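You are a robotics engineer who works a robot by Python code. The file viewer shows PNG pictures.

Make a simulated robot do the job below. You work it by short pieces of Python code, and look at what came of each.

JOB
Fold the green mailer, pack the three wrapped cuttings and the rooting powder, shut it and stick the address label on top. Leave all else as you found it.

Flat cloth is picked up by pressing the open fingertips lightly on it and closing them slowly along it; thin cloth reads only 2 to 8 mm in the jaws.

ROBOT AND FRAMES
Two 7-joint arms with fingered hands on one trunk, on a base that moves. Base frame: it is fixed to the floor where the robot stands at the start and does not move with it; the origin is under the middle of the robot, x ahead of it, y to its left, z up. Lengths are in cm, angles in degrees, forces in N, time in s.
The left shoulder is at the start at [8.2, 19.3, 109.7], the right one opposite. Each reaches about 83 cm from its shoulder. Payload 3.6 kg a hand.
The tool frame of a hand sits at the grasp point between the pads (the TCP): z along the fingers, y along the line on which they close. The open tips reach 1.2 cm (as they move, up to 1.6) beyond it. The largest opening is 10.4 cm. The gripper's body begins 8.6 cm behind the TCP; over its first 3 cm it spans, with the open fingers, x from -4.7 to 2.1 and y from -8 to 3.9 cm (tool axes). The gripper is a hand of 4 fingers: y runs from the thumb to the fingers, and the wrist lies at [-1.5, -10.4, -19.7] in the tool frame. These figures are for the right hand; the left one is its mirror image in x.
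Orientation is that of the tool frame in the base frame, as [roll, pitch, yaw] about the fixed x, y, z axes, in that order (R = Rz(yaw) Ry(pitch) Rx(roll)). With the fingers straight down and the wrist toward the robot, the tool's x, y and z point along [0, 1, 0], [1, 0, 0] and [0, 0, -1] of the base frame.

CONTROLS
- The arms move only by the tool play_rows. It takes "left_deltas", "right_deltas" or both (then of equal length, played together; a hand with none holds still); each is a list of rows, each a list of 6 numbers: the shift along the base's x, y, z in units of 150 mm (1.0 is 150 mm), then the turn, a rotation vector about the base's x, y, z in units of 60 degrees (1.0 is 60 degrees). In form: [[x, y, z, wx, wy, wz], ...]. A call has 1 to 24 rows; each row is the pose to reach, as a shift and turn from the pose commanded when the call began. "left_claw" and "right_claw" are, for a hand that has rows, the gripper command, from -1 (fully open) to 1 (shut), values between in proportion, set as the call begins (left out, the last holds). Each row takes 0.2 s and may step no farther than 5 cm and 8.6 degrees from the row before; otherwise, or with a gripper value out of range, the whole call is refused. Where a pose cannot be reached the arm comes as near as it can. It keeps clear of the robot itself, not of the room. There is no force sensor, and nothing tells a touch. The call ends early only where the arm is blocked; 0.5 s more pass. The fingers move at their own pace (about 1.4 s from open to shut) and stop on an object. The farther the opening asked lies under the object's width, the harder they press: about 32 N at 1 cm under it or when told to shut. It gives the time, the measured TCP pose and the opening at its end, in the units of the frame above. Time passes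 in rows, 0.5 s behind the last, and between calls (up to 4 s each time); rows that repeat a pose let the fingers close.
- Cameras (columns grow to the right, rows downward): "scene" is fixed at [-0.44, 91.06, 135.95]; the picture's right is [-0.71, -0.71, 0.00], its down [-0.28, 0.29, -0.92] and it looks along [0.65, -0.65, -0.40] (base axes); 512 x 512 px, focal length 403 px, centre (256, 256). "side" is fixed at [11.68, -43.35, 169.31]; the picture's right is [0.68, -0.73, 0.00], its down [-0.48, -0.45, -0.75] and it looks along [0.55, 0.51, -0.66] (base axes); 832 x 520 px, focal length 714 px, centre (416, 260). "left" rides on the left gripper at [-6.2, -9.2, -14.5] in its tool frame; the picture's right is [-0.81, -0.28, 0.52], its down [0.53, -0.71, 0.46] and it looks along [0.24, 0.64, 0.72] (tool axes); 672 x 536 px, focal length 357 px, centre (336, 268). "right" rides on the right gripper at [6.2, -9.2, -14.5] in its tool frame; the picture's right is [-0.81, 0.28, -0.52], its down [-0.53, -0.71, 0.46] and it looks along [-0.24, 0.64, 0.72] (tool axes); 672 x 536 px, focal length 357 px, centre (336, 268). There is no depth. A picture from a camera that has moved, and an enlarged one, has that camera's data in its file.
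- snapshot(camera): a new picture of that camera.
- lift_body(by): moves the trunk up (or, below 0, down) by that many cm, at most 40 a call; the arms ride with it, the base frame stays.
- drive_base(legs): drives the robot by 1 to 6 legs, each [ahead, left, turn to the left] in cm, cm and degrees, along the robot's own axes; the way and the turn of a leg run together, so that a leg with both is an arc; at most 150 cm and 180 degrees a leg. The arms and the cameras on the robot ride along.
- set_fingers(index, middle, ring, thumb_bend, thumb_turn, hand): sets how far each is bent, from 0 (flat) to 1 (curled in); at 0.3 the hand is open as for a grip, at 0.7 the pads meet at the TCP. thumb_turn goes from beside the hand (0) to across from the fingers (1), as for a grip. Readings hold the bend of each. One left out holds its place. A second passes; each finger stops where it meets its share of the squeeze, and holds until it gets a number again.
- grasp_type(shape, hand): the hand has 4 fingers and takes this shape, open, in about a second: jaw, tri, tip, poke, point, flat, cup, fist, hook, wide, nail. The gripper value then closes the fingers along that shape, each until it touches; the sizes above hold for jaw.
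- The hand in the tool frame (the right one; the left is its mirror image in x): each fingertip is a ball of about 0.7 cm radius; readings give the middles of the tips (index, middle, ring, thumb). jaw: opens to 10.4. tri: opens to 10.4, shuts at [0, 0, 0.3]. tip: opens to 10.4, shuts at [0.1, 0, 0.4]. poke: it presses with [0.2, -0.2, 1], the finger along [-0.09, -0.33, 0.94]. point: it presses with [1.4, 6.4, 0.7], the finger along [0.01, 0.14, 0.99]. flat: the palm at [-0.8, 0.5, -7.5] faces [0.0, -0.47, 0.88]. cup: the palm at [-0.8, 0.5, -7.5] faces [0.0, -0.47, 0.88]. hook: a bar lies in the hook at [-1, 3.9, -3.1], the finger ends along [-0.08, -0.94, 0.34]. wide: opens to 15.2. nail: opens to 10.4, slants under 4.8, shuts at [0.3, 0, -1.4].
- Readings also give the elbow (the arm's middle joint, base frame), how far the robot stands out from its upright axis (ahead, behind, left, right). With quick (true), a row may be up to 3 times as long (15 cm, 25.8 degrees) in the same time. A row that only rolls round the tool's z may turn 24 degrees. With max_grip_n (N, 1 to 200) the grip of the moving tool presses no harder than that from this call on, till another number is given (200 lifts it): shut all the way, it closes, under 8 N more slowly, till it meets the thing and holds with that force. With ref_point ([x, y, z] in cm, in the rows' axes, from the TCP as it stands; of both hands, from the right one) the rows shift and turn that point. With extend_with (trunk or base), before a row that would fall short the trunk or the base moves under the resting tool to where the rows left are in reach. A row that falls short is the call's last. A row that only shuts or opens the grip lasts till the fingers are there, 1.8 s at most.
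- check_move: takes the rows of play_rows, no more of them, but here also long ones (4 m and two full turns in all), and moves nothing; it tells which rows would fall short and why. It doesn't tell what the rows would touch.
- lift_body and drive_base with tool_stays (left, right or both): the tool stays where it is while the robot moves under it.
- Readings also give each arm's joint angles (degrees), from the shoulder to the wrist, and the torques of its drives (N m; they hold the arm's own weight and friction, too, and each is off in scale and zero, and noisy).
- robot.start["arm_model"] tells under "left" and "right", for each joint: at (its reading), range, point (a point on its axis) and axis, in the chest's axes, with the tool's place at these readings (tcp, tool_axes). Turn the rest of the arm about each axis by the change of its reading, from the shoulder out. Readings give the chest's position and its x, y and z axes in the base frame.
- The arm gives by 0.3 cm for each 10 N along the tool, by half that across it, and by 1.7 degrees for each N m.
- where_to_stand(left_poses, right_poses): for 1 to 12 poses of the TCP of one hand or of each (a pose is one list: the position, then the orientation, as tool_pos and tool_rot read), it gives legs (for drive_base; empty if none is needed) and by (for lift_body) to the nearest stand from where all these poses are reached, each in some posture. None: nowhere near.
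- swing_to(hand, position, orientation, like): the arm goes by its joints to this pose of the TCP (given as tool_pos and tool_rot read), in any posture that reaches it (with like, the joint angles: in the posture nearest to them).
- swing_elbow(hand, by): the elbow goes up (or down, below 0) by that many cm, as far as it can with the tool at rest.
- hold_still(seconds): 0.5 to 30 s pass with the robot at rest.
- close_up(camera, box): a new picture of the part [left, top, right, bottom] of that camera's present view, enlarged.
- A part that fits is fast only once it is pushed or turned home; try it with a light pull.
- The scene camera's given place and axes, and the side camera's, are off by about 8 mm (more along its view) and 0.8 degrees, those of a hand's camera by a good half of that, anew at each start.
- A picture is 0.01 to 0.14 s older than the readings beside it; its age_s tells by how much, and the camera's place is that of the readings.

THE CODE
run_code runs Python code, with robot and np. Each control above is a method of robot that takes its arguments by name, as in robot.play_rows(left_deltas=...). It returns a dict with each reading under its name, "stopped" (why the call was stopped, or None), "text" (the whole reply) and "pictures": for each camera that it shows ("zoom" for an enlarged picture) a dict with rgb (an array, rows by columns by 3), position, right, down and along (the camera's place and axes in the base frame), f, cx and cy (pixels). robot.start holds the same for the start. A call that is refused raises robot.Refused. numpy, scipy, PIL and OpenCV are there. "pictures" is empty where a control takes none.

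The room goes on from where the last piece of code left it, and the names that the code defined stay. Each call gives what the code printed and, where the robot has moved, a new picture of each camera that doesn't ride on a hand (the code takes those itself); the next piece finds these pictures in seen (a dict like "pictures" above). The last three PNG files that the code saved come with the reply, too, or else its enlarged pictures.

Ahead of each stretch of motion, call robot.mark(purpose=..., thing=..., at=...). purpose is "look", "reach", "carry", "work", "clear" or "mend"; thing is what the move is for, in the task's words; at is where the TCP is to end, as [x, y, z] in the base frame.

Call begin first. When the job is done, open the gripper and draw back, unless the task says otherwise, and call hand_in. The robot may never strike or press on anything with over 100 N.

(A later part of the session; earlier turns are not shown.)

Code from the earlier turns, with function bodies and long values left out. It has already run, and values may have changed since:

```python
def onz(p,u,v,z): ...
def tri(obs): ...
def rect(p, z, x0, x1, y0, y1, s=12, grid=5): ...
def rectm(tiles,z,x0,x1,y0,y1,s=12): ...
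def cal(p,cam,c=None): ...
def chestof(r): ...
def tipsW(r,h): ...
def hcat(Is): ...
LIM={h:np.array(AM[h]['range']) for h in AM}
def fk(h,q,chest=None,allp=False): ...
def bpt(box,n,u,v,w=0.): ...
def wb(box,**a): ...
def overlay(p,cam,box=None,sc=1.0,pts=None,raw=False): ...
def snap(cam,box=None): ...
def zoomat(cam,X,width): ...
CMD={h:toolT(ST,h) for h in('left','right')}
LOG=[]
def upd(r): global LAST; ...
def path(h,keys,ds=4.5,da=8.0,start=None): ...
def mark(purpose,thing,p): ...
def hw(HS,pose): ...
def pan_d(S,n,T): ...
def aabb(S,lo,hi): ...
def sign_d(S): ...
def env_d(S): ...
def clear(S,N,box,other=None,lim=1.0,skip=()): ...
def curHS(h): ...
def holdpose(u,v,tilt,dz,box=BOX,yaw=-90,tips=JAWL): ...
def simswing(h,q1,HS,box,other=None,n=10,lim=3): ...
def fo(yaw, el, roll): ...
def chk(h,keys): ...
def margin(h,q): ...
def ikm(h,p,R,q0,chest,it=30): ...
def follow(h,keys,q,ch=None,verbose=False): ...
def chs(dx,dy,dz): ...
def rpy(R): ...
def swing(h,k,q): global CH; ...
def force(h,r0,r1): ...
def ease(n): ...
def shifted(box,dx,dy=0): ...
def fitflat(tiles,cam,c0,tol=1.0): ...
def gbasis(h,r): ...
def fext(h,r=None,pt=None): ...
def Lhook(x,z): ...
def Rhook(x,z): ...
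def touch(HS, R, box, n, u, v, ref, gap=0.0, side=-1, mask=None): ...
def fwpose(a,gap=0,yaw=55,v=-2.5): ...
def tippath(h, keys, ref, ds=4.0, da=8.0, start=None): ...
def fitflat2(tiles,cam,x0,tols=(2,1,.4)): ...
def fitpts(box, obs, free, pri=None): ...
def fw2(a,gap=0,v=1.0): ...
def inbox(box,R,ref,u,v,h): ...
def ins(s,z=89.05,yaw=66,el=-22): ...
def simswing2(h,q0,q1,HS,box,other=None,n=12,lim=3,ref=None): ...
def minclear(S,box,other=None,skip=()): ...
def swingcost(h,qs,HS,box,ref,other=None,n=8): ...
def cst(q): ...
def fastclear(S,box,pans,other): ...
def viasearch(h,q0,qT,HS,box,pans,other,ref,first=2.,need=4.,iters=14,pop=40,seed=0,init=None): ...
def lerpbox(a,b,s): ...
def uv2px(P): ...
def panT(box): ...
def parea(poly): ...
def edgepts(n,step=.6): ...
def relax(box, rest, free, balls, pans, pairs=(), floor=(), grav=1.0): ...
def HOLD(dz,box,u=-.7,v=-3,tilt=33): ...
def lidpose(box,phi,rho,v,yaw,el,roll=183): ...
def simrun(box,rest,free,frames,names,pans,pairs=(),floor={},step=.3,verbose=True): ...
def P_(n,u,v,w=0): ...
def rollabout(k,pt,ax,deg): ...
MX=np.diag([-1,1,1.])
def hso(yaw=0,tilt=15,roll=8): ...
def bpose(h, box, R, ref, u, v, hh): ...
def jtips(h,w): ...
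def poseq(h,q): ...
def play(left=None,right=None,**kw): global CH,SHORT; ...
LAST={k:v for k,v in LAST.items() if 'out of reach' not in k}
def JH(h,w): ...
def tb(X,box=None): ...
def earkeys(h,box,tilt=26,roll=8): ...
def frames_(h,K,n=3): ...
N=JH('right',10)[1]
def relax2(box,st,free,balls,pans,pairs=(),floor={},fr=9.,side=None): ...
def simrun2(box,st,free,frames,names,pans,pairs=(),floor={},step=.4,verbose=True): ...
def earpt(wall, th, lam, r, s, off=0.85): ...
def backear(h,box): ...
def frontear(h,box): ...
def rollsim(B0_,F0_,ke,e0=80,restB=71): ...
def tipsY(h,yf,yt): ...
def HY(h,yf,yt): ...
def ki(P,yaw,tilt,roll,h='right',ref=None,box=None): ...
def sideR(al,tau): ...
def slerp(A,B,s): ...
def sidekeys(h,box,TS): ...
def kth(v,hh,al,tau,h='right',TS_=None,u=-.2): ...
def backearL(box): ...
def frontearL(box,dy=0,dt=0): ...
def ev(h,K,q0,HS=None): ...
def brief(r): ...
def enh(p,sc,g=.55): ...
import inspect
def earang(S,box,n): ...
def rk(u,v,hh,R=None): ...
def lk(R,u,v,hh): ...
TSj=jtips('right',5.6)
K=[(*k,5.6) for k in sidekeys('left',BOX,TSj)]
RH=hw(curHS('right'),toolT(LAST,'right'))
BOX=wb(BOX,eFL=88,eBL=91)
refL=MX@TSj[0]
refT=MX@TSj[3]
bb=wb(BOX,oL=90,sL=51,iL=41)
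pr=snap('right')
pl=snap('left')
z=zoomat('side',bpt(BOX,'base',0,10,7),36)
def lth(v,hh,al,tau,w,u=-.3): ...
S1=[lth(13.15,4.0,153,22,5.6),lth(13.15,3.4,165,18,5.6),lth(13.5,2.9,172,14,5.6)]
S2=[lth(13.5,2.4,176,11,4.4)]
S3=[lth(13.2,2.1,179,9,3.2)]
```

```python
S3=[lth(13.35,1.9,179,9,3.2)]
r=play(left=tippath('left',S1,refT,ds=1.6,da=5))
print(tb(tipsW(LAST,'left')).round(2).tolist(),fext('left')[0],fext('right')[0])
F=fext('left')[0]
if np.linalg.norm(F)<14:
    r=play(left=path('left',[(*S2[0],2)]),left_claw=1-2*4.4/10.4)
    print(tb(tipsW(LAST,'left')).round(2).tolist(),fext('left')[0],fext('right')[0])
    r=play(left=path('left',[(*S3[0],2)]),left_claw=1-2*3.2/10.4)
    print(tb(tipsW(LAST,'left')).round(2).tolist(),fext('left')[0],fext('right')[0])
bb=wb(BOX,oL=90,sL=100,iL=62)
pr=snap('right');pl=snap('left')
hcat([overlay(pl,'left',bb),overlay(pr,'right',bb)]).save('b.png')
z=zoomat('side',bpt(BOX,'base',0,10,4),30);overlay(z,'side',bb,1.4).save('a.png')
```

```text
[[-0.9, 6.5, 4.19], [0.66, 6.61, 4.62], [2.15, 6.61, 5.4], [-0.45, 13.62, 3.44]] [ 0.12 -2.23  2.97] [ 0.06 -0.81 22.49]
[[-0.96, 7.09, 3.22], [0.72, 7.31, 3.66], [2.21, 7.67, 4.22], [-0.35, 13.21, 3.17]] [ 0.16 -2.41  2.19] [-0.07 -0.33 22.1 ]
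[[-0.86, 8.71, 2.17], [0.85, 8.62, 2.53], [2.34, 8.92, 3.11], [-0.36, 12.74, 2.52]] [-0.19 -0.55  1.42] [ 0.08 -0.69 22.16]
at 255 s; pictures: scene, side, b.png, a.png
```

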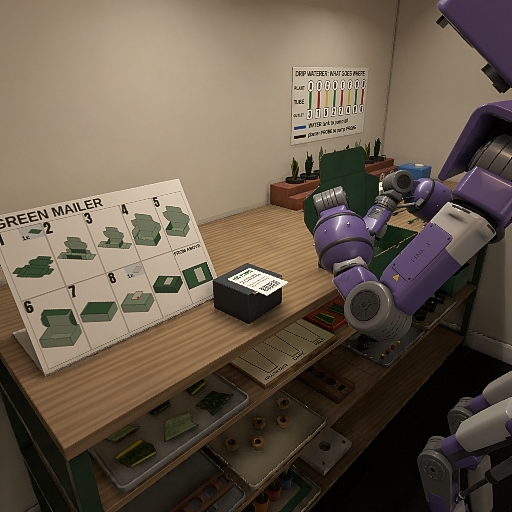

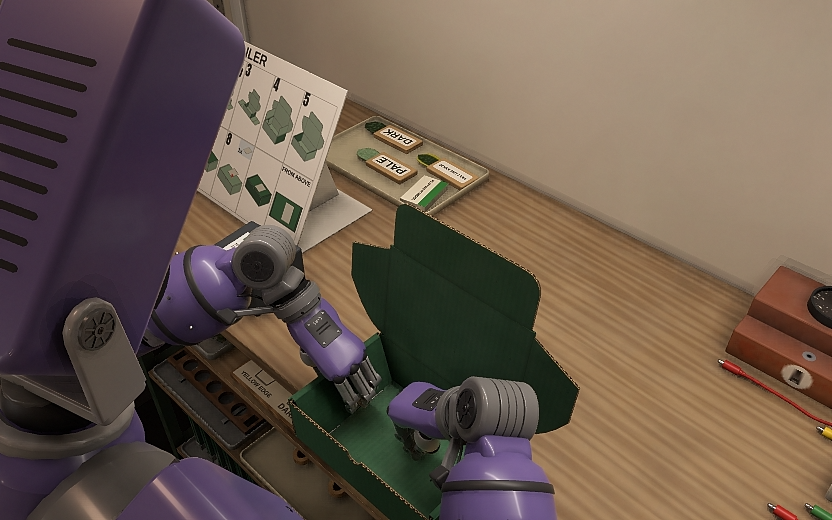

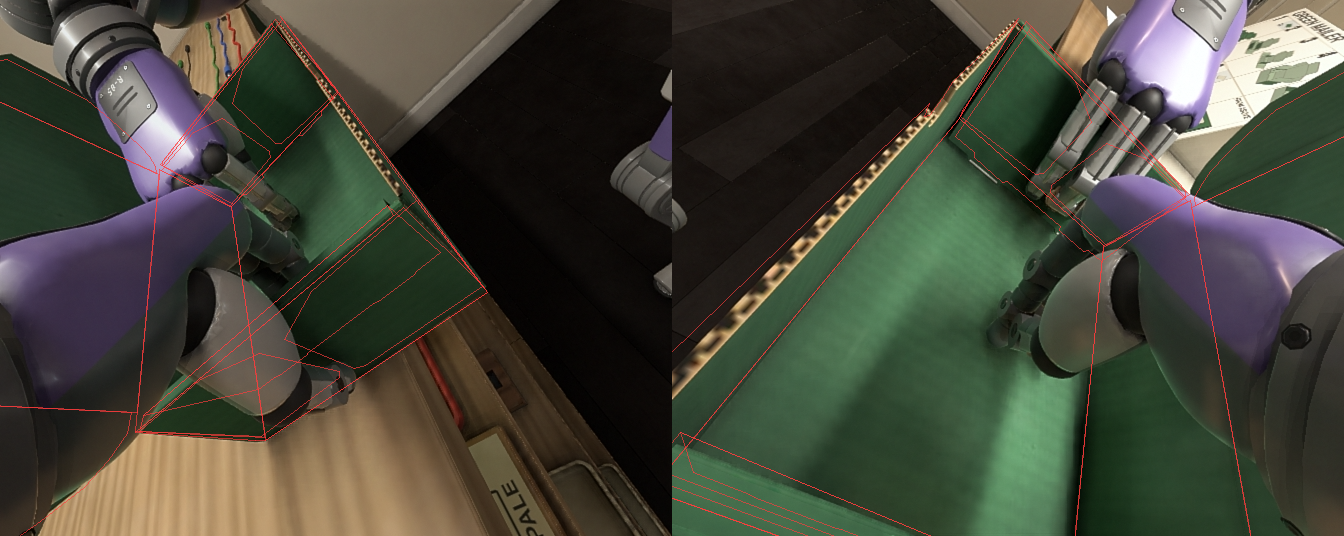

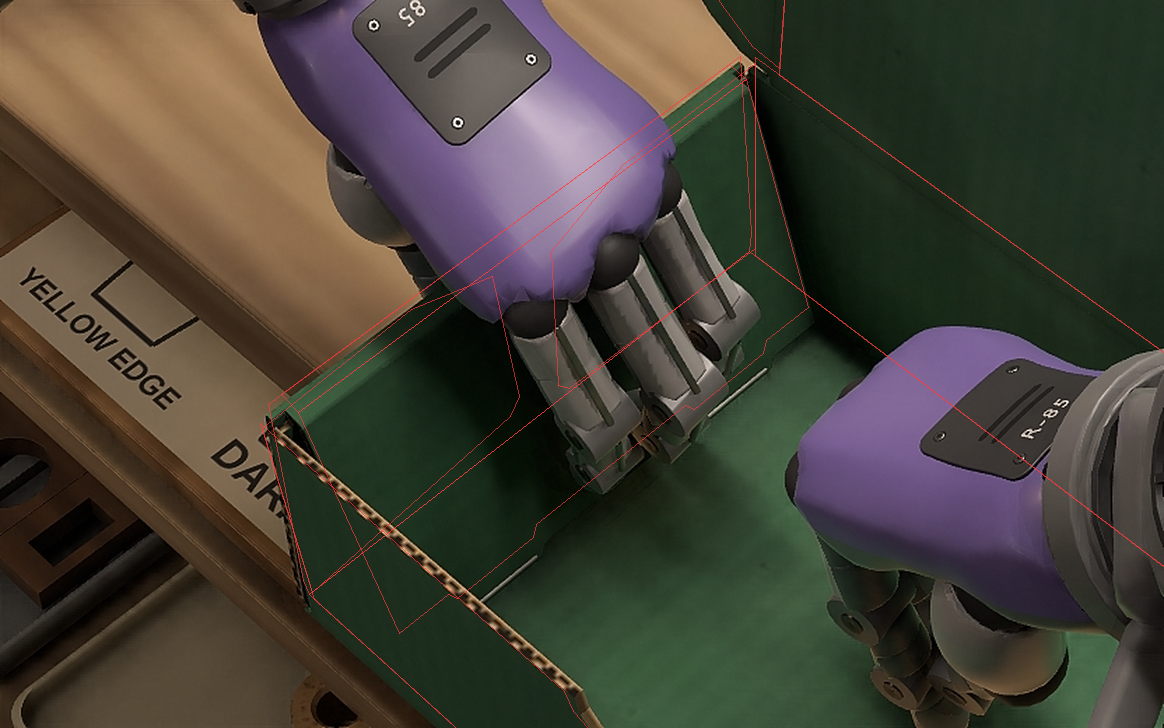

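```python
p,R=CMD['left'];print(tb(p))
k=(p+np.array([0,.7,.15]),R)
mark('work','left inner wall: press it out against the ears',k[0])
r=play(left=path('left',[(*k,4),(*k,2)]),left_claw=1.0)
print(tb(tipsW(LAST,'left')).round(2).tolist(),fext('left')[0],fext('right')[0],LAST['left_grip_width'])
print([l for l in r['text'].split('\n') if not l.startswith(('left_','right_','chest','stands','trunk','robot x'))])
bb=wb(BOX,oL=90,sL=92,iL=88)
pr=snap('right');pl=snap('left')
hcat([overlay(pl,'left',bb),overlay(pr,'right',bb)]).save('b.png')
z=zoomat('side',bpt(BOX,'base',0,10,4),30);overlay(z,'side',bb,1.4).save('a.png')
```

```text
[[-0.4  11.03  2.65]]
[[-0.92, 9.6, 2.32], [0.87, 9.66, 2.59], [2.35, 9.76, 3.11], [-0.45, 12.85, 2.58]] [ 0.33 -4.77 -4.17] [-0.2 -0.2 21.7] 2.42
['t: 256.8', "left joints allow a turn about the tool's z of: [200.0, -110.0]"]
at 257 s; pictures: scene, side, b.png, a.png
```

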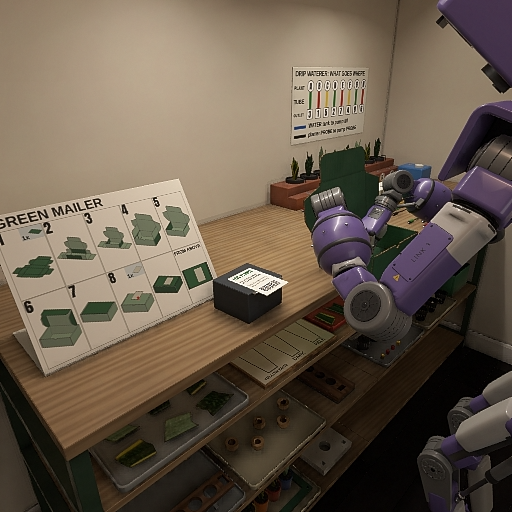

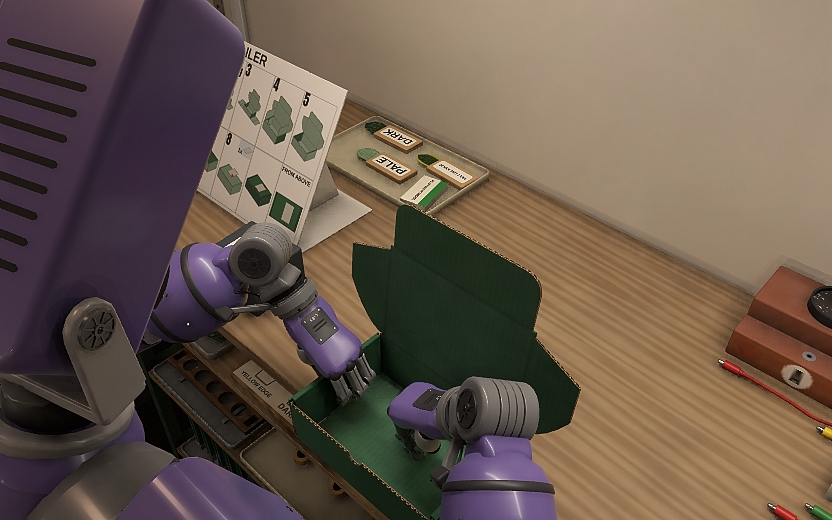

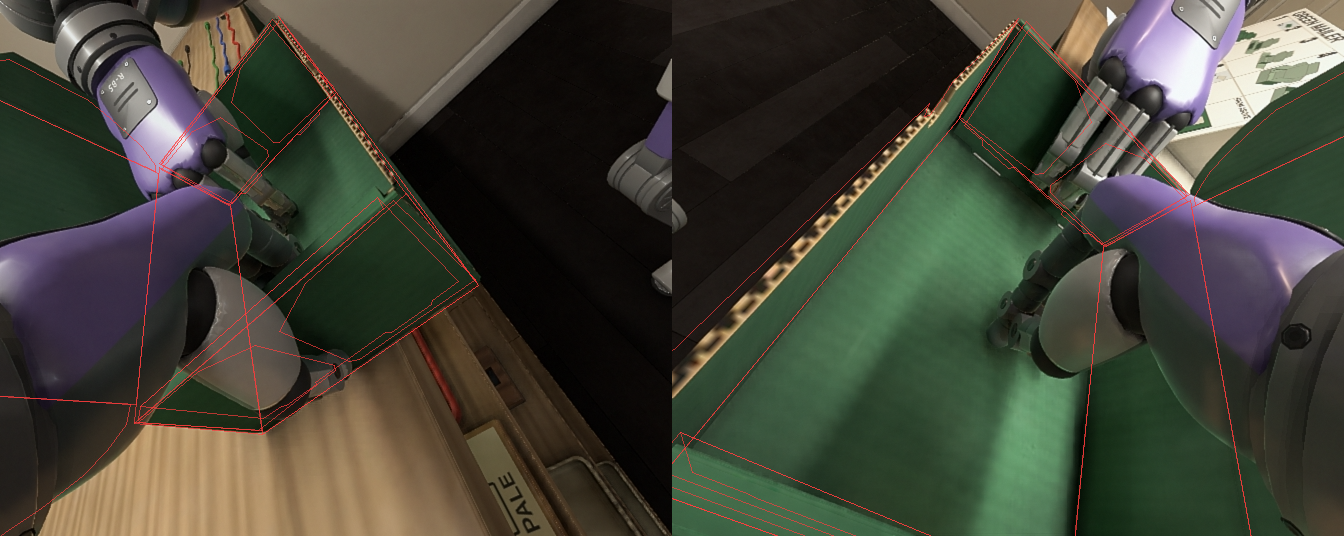

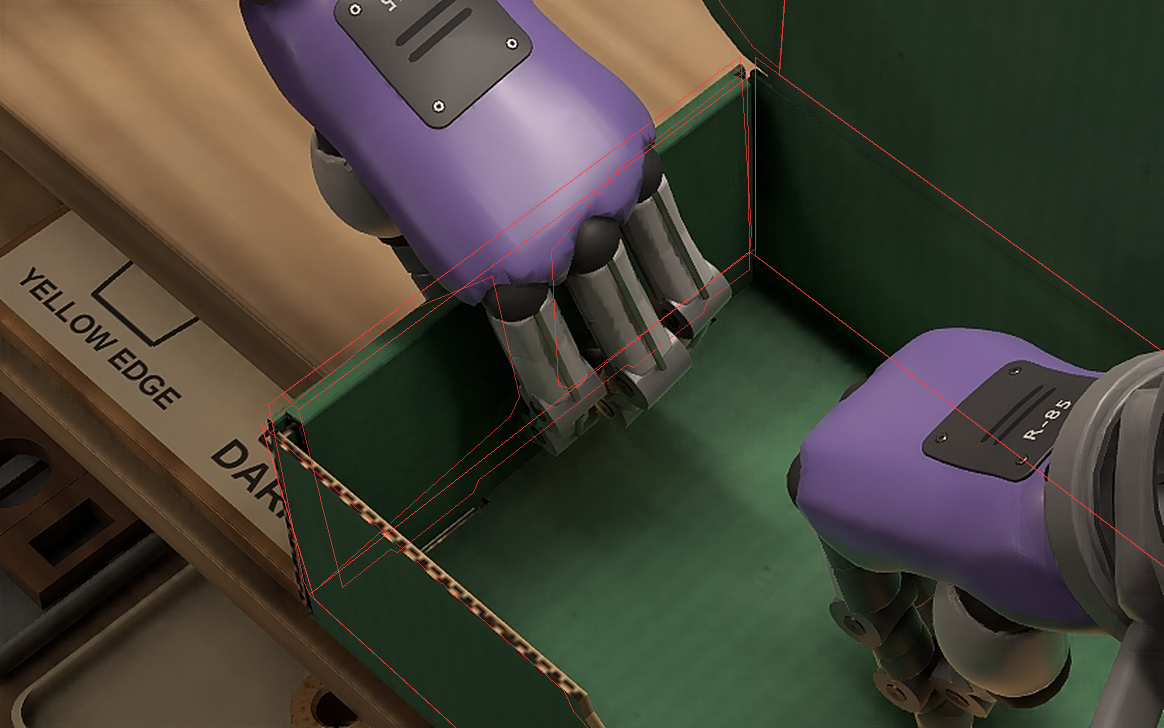

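```python
r=robot.snapshot(camera='right');print(r.keys())
if 'left_fingertips' in r: upd(r)
print(LAST['t'],tb(tipsW(LAST,'left')).round(2).tolist(),fext('left')[0],fext('right')[0],LAST['left_grip_width'],LAST['left_bend'])
z=zoomat('right',bpt(BOX,'base',-2,11,2),16);z2=zoomat('side',bpt(BOX,'base',-2,11,2),16)
hcat([enh(z,1,.55),enh(z2,1,.55)]).save('a.png')
```

```text
dict_keys(['stopped', 'text', 'taken', 'pictures'])
256.8 [[-0.92, 9.6, 2.32], [0.87, 9.66, 2.59], [2.35, 9.76, 3.11], [-0.45, 12.85, 2.58]] [ 0.33 -4.77 -4.17] [-0.2 -0.2 21.7] 2.42 [0.62, 0.61, 0.62, 0.62, 1.0]
at 257 s; pictures: a.png
```

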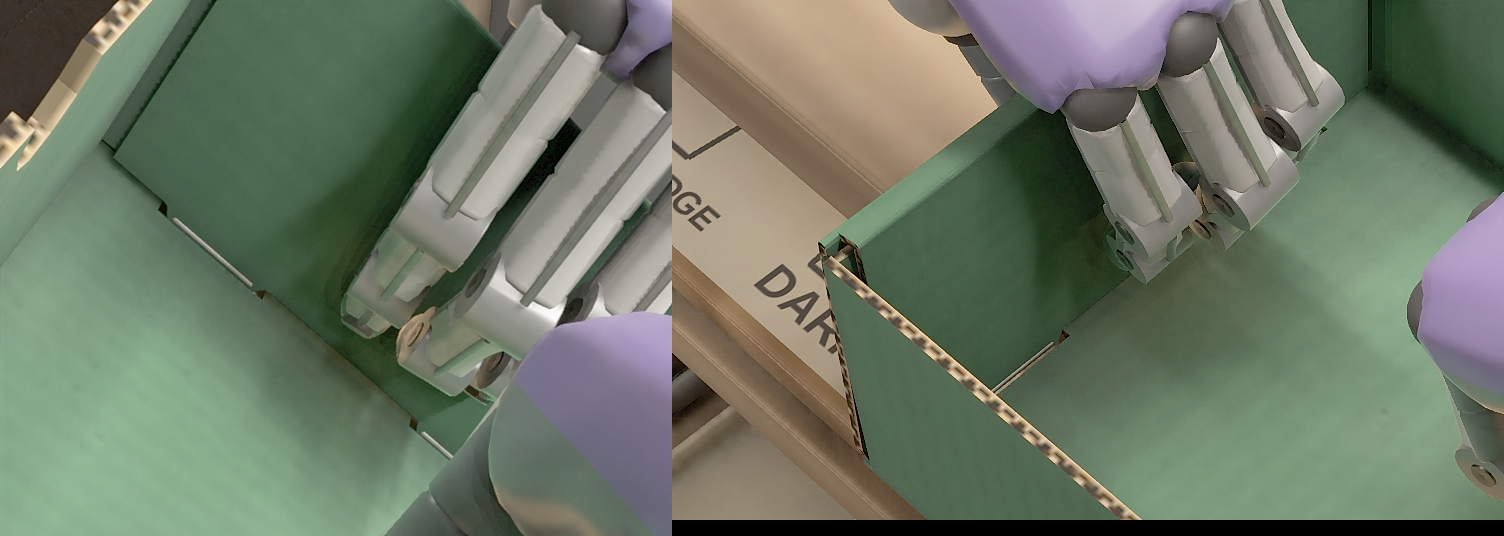

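```python
z=zoomat('right',bpt(BOX,'base',-4.1,11.3,.3),5);z2=zoomat('side',bpt(BOX,'base',-3.5,11.3,.3),6);z3=zoomat('right',bpt(BOX,'base',3.0,11.3,.3),6)
hcat([enh(z,1,.5),enh(z3,1,.5),enh(z2,1,.5)]).save('a.png')
z=zoomat('left',bpt(BOX,'base',-4.1,-11.5,.3),8);enh(z,1.2,.5).save('b.png')
```

```text
at 257 s; pictures: b.png
```

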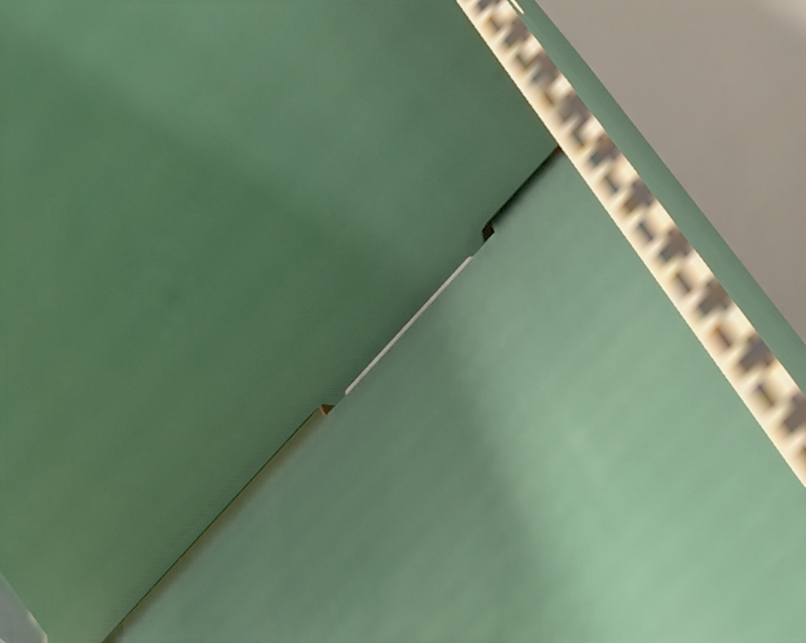

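View a.png

```text
The path a.png is not an absolute path, it should start with `/`. Maybe you meant /a.png?
```

```python
z=zoomat('right',bpt(BOX,'base',-4.1,11.3,.3),5);z2=zoomat('side',bpt(BOX,'base',-3.5,11.3,.3),6);z3=zoomat('right',bpt(BOX,'base',3.0,11.3,.3),6)
hcat([enh(z,1,.5),enh(z3,1,.5)]).save('a.png');enh(z2,1,.5).save('c.png')
```

```text
at 257 s; pictures: a.png, c.png
```

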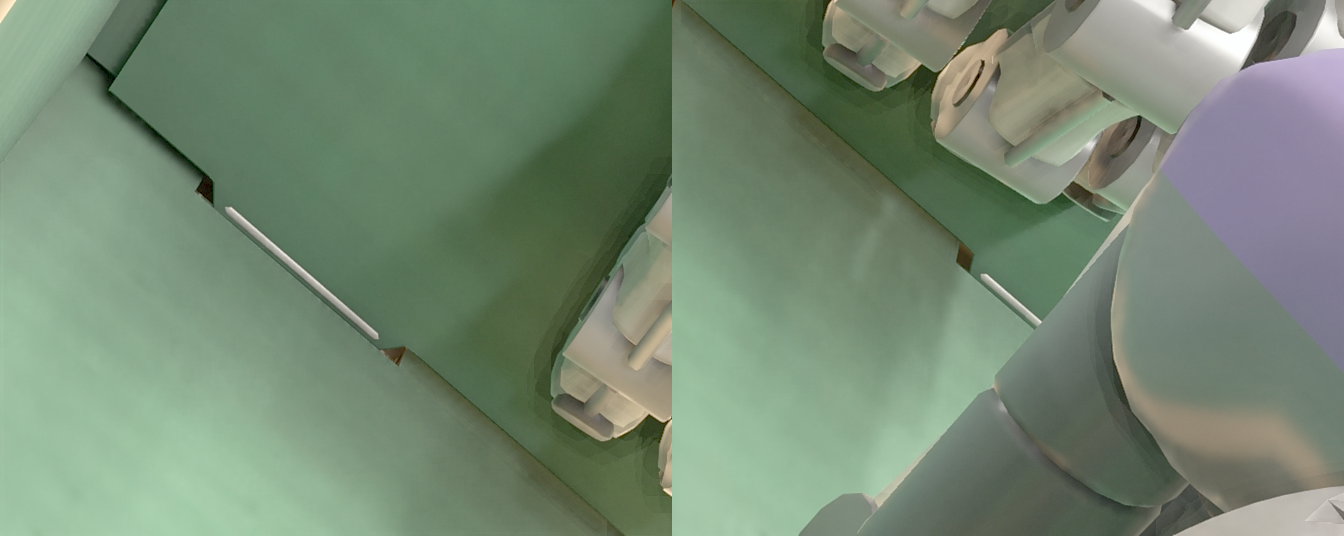

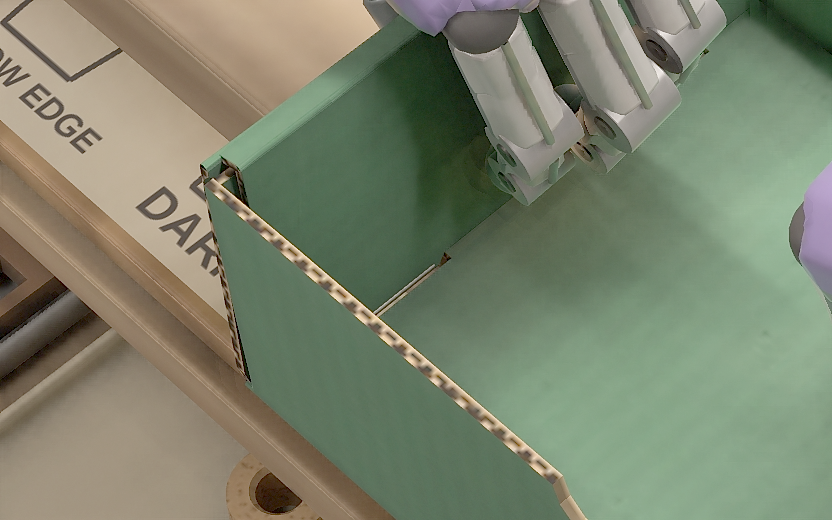

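```python
p,R=CMD['left']
k=(p+np.array([0,0,-.35]),R)
r=play(left=path('left',[(*k,2)]))
print(tb(tipsW(LAST,'left')).round(2).tolist(),fext('left')[0],fext('right')[0],LAST['left_grip_width'])
print([l for l in r['text'].split('\n') if not l.startswith(('left_','right_','chest','stands','trunk','robot x'))])
z=zoomat('right',bpt(BOX,'base',-4.1,11.3,.3),5);z2=zoomat('side',bpt(BOX,'base',-3.5,11.3,.3),6);z3=zoomat('right',bpt(BOX,'base',3.0,11.3,.3),6)
hcat([enh(z,1,.5),enh(z3,1,.5)]).save('a.png');enh(z2,1,.5).save('c.png')
```

```text
[[-0.83, 10.73, 2.37], [0.67, 10.75, 2.58], [2.16, 10.6, 3.25], [-0.35, 12.55, 2.65]] [0.35 2.25 3.51] [ 0.12 -3.51 22.66] 0.97
['t: 258.2', "left joints allow a turn about the tool's z of: [210.0, -110.0]"]
at 258 s; pictures: scene, side, a.png, c.png
```

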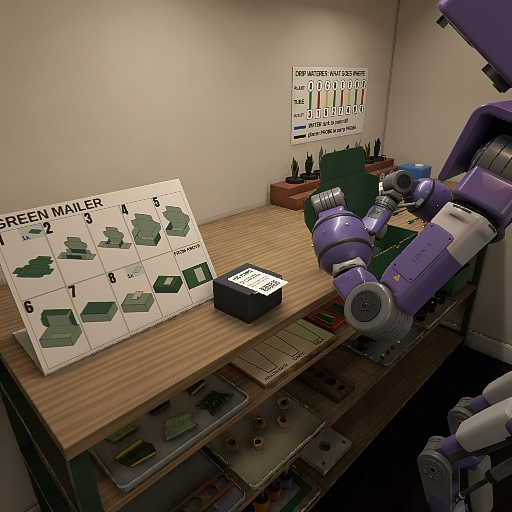

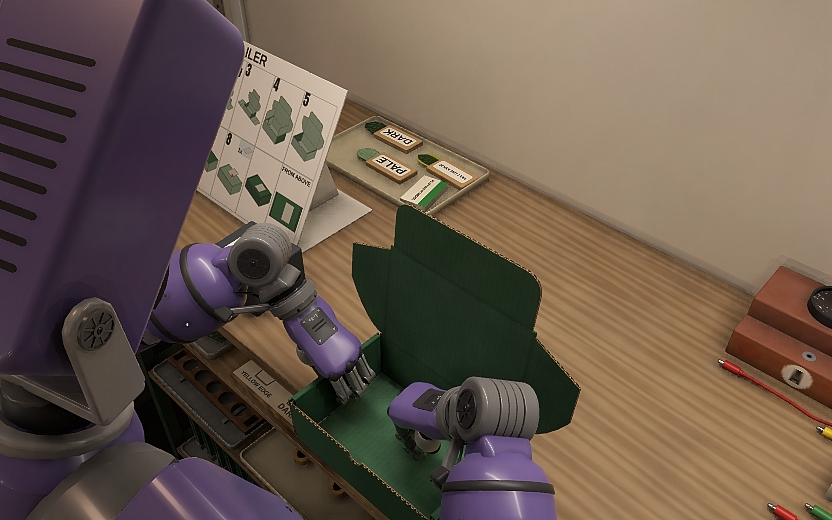

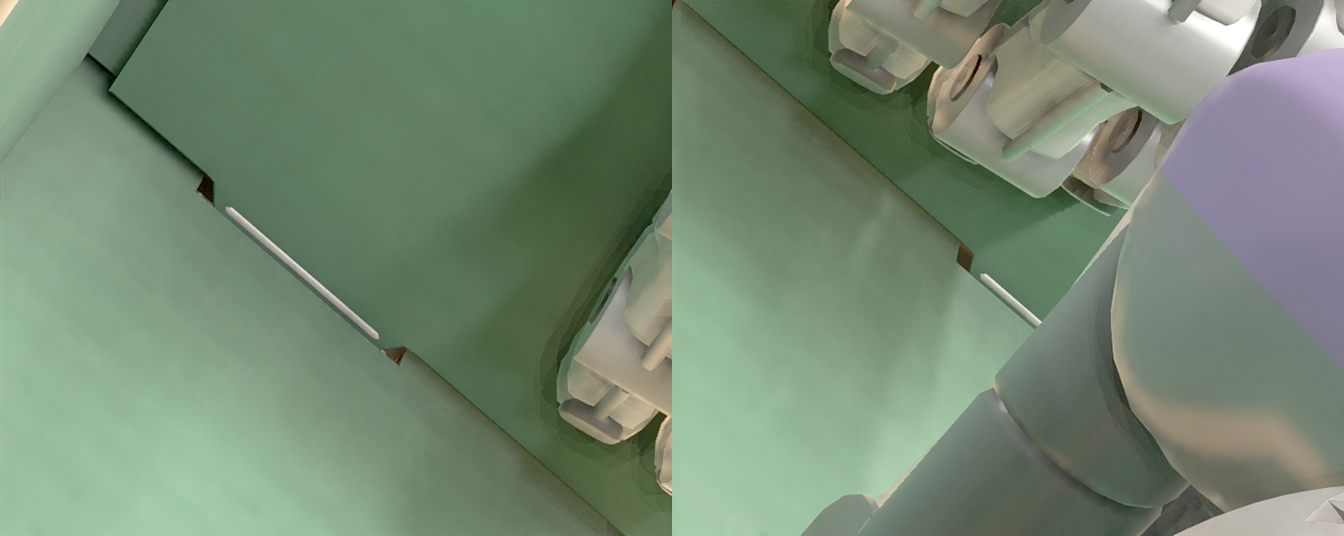

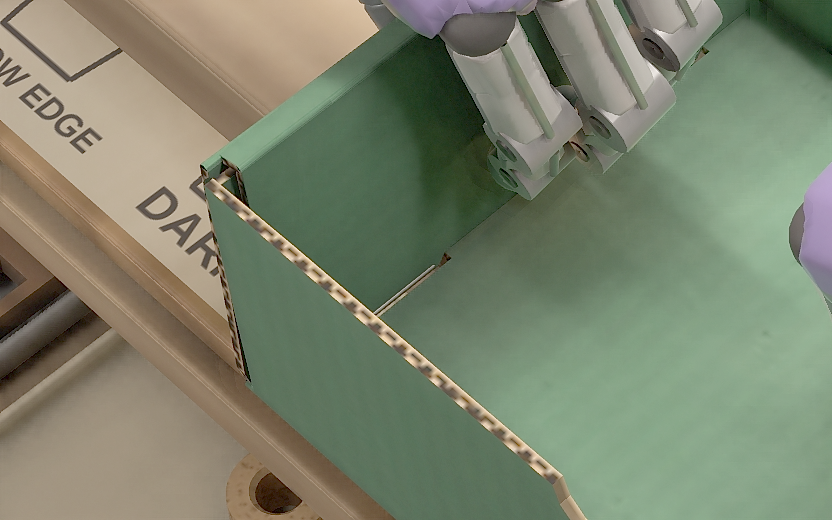

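```python
for e in LOG[-22:]:
    if 'right_fingertips' in e:
        h='right' if e['t']<233 else 'left'
        print(e['t'],h,e[h+'_grip_width'],e[h+'_bend'],np.array(e[h+'_fingertips'])[:,1])
z=zoomat('left',bpt(BOX,'base',-7.6,11.9,4),12);enh(z,1.3,.5).save('b.png')
z=zoomat('scene',bpt(BOX,'base',-7.6,11.9,4),12);enh(z,1.3,.5).save('a.png')
```

```text
220.8 right 1.68 [0.72, 0.71, 0.72, 0.68, 0.99] [ 0.5   0.64  0.45 -2.66]
221.8 right 1.75 [0.72, 0.71, 0.71, 0.6, 0.99] [ 0.44  0.64  0.48 -2.8 ]
224.6 right 3.16 [0.55, 0.57, 0.58, 0.59, 1.0] [ 2.54  2.32  2.36 -2.09]
226.9 right 1.95 [0.63, 0.62, 0.62, 0.75, 1.0] [1.78 1.89 1.85 0.03]
228.0 right 1.66 [0.63, 0.63, 0.63, 0.73, 1.0] [1.79 1.78 1.82 0.02]
229.1 right 1.72 [0.63, 0.63, 0.63, 0.74, 1.0] [1.79 1.78 1.82 0.02]
230.7 right 1.61 [0.62, 0.62, 0.62, 0.73, 1.0] [1.82 1.84 1.89 0.03]
232.2 right 3.56 [0.55, 0.56, 0.57, 0.57, 1.0] [ 2.6   2.55  2.36 -2.36]
233.3 left 3.71 [0.56, 0.93, 0.95, 0.56, 1.0] [ 2.57 -0.4  -0.73 -2.55]
235.0 left 3.71 [0.56, 0.93, 0.95, 0.56, 1.0] [ 2.57 -0.4  -0.73 -2.55]
237.7 left 3.71 [0.56, 0.93, 0.95, 0.56, 1.0] [ 2.57 -0.4  -0.73 -2.55]
238.6 left 9.62 [0.32, 0.34, 0.34, 0.33, 0.97] [ 5.62  5.38  5.4  -5.89]
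241.1 left 9.14 [0.35, 0.36, 0.35, 0.34, 0.98] [ 5.2   5.11  5.45 -5.21]
243.3 left 5.45 [0.49, 0.48, 0.48, 0.49, 1.0] [ 3.53  3.51  3.63 -3.6 ]
245.5 left 5.51 [0.49, 0.48, 0.48, 0.49, 1.0] [ 3.53  3.51  3.63 -3.6 ]
249.0 left 5.63 [0.48, 0.48, 0.48, 0.49, 1.0] [ 3.58  3.51  3.63 -3.6 ]
251.1 left 5.68 [0.47, 0.48, 0.48, 0.49, 1.0] [ 3.68  3.51  3.63 -3.6 ]
253.1 left 5.68 [0.48, 0.48, 0.48, 0.49, 1.0] [ 3.56  3.51  3.63 -3.6 ]
254.0 left 4.83 [0.49, 0.51, 0.53, 0.54, 1.0] [ 3.4   3.21  2.89 -2.71]
255.1 left 3.05 [0.57, 0.58, 0.6, 0.6, 1.0] [ 2.26  2.35  2.06 -1.77]
256.8 left 2.42 [0.62, 0.61, 0.62, 0.62, 1.0] [ 1.93  1.87  1.77 -1.31]
258.2 left 0.97 [0.69, 0.68, 0.67, 0.68, 1.0] [ 1.08  1.06  1.22 -0.73]
at 258 s; pictures: b.png, a.png
```

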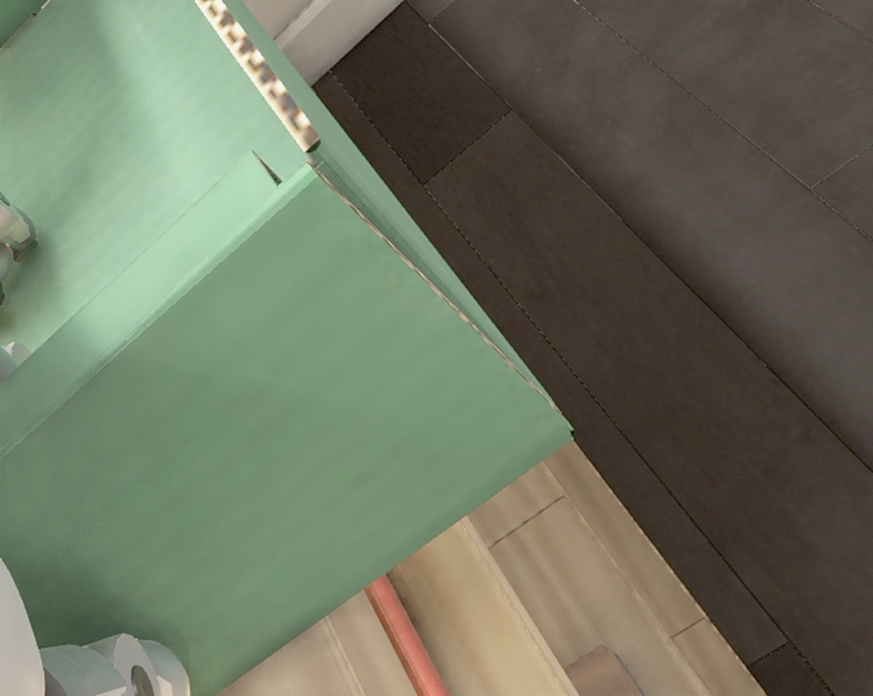

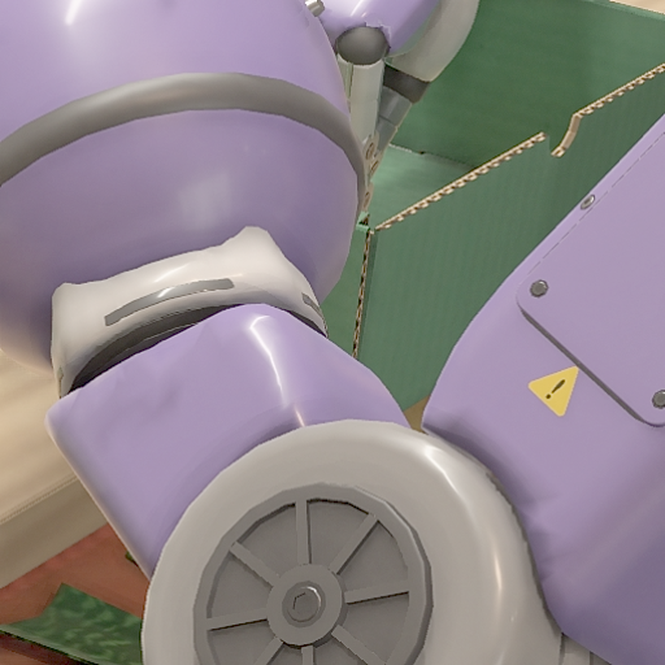

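```python
r=play(left=[CMD['left']]*2,left_claw=1-2*3.0/10.4)
print(tb(tipsW(LAST,'left')).round(2).tolist(),fext('left')[0],fext('right')[0],LAST['left_grip_width'])
print([l for l in r['text'].split('\n') if not l.startswith(('left_','right_','chest','stands','trunk','robot x'))])
z=zoomat('right',bpt(BOX,'base',-4.1,11.3,.3),5);z2=zoomat('side',bpt(BOX,'base',-3.5,11.3,.3),6);z3=zoomat('right',bpt(BOX,'base',3.0,11.3,.3),6)
hcat([enh(z,1,.5),enh(z3,1,.5)]).save('a.png');enh(z2,1,.5).save('c.png')
```

```text
[[-0.84, 9.54, 2.11], [0.88, 9.48, 2.45], [2.51, 9.6, 3.1], [-0.12, 13.98, 2.22]] [ 0.95 -1.01 -0.38] [-0.25 -2.97 22.47] 3.08
['t: 260.3', "left joints allow a turn about the tool's z of: [210.0, -110.0]"]
at 260 s; pictures: scene, side, a.png, c.png
```

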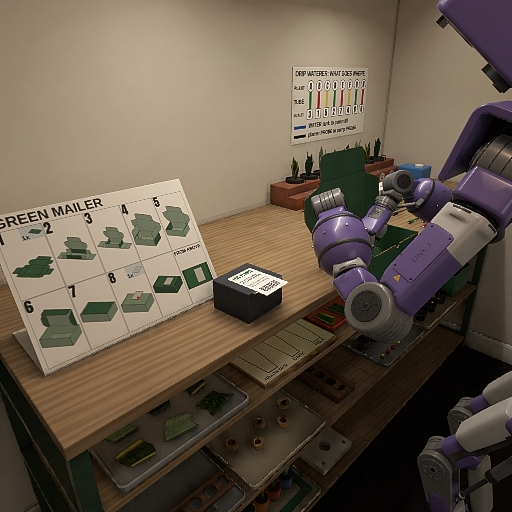

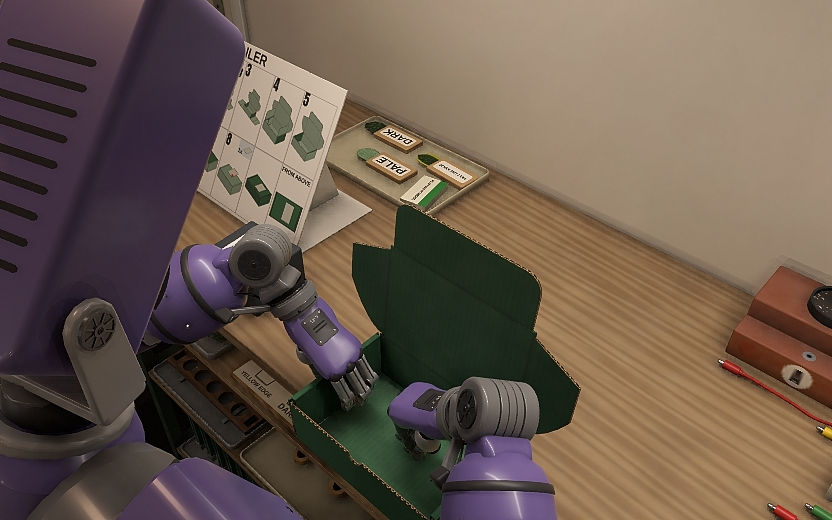

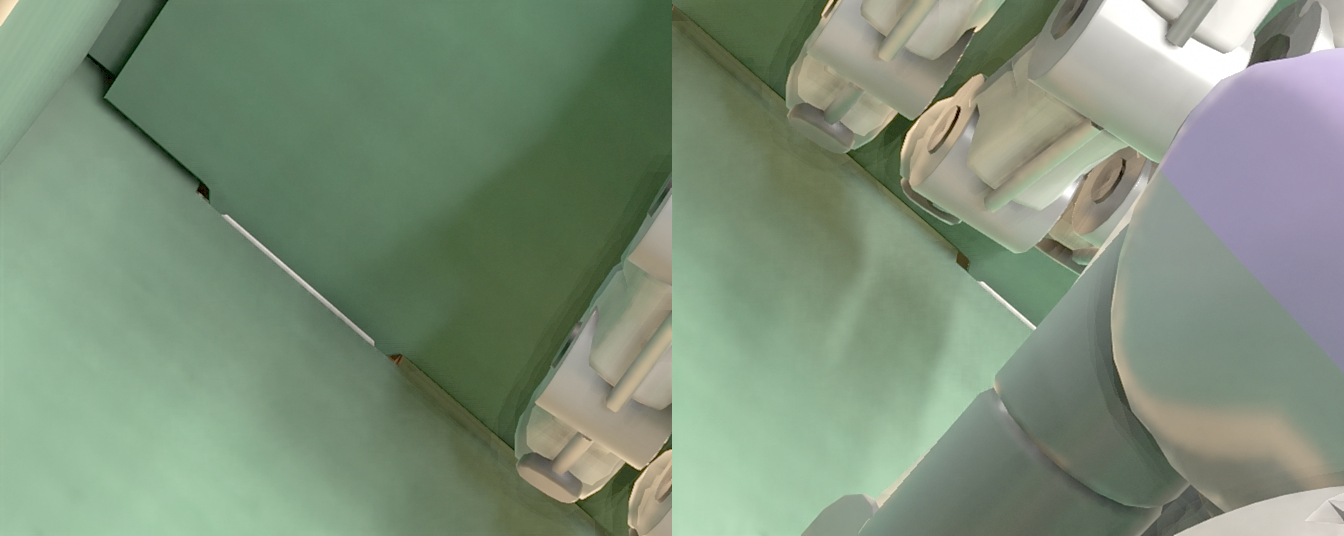

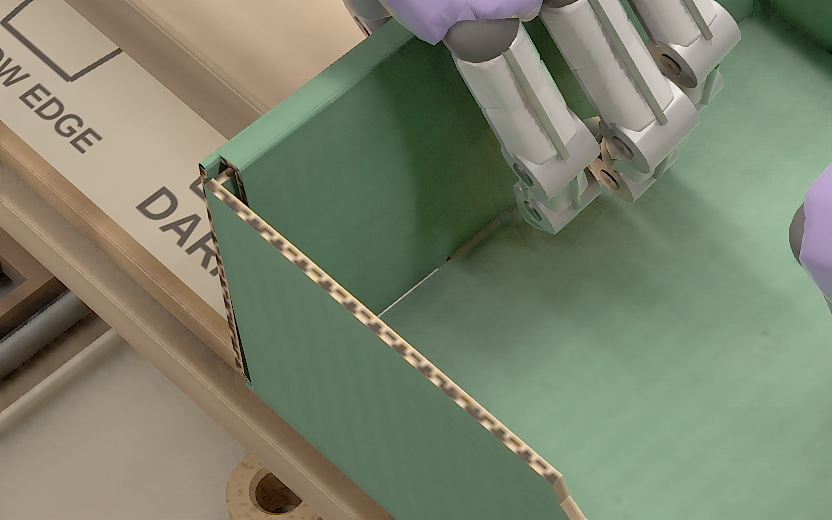

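```python
seen_=set()
for e in LOG:
    if 'chest position' in e:
        key=(round(e['trunk travel left (down, up)'][0]),round(e['robot x, y, heading'][0]))
        if key in seen_: continue
        seen_.add(key);print(e['t'],e['trunk travel left (down, up)'],e['robot x, y, heading'],e['chest position'],np.round(e['chest axes'],2).tolist(),e['stands out'])
print(LAST['stands out'],robot.start['stands out'],robot.start['chest position'],robot.start['trunk travel left (down, up)'])
print(LIM['left'].tolist())
for j in robot.start['arm_model']['left'] if isinstance(robot.start['arm_model']['left'],list) else robot.start['arm_model']['left'].items(): print(j)
zt=zoomat('side',(99,42,89),42);enh(zt,1.7,.8).save('a.png')
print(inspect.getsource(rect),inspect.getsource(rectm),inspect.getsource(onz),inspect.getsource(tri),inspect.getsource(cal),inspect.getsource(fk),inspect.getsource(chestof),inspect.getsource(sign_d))
```

```text
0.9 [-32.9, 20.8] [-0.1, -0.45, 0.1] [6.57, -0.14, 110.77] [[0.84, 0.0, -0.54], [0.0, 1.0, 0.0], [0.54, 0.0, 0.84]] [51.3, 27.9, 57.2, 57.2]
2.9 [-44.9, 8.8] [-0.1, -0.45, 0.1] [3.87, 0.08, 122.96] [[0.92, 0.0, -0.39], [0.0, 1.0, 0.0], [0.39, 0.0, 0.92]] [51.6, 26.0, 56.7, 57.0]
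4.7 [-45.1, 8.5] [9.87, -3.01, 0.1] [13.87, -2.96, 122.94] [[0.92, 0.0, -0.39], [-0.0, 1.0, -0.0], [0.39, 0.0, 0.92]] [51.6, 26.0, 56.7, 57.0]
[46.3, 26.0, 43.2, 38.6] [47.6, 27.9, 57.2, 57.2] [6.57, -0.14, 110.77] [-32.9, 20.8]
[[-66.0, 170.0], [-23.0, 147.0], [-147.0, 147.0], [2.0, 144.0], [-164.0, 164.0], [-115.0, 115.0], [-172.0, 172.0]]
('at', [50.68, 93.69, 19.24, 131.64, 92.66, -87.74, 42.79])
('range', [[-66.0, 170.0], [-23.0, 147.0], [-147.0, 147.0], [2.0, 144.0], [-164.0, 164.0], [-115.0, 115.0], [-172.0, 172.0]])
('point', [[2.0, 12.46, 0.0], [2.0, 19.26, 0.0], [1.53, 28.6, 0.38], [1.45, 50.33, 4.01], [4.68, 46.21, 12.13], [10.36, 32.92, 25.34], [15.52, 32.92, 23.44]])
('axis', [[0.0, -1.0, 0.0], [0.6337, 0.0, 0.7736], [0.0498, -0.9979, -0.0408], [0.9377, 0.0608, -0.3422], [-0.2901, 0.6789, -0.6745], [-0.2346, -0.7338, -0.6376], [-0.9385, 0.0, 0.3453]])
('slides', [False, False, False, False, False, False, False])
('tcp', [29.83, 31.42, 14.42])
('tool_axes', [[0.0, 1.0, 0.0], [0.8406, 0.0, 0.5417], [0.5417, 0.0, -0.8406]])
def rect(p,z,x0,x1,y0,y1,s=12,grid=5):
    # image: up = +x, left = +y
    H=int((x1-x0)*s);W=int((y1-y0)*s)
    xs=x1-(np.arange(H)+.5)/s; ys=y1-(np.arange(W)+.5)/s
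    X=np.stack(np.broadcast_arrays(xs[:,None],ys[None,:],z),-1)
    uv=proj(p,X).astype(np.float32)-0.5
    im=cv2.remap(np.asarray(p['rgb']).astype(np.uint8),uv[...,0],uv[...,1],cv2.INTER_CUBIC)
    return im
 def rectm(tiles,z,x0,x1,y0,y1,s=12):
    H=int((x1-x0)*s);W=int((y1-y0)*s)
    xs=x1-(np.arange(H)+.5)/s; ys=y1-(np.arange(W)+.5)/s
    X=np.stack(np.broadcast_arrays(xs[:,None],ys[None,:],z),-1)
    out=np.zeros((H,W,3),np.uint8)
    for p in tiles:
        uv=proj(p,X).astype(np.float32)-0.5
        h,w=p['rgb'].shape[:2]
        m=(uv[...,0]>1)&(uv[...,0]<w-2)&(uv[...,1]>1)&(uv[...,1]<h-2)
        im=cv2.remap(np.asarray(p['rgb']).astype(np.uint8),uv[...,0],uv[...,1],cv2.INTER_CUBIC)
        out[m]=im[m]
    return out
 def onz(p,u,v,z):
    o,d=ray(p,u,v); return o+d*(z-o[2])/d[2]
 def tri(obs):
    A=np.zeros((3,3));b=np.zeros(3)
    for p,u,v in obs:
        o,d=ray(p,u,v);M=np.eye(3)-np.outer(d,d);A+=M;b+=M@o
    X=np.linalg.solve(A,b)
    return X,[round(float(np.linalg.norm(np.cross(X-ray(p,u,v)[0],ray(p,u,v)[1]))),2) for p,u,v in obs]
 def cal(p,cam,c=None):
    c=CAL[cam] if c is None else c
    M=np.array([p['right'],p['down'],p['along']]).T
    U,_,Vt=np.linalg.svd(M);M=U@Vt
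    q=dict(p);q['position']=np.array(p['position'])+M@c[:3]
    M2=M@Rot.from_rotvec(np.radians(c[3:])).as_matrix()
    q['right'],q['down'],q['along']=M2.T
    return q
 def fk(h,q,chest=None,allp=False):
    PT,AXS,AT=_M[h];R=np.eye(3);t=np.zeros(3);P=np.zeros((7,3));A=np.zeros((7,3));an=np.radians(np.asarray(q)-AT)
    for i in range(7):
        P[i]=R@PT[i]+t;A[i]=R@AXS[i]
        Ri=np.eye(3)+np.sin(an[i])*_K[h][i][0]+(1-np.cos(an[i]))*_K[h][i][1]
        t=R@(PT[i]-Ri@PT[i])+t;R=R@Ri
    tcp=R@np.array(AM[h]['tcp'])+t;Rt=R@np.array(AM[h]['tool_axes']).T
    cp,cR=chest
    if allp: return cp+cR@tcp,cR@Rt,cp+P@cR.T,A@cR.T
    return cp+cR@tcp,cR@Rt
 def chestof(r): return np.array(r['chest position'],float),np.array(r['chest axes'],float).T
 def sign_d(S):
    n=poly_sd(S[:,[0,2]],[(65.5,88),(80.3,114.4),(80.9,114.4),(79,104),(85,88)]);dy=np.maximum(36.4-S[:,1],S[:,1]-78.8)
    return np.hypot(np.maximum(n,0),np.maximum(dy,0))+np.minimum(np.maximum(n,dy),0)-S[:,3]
at 260 s; pictures: a.png
```

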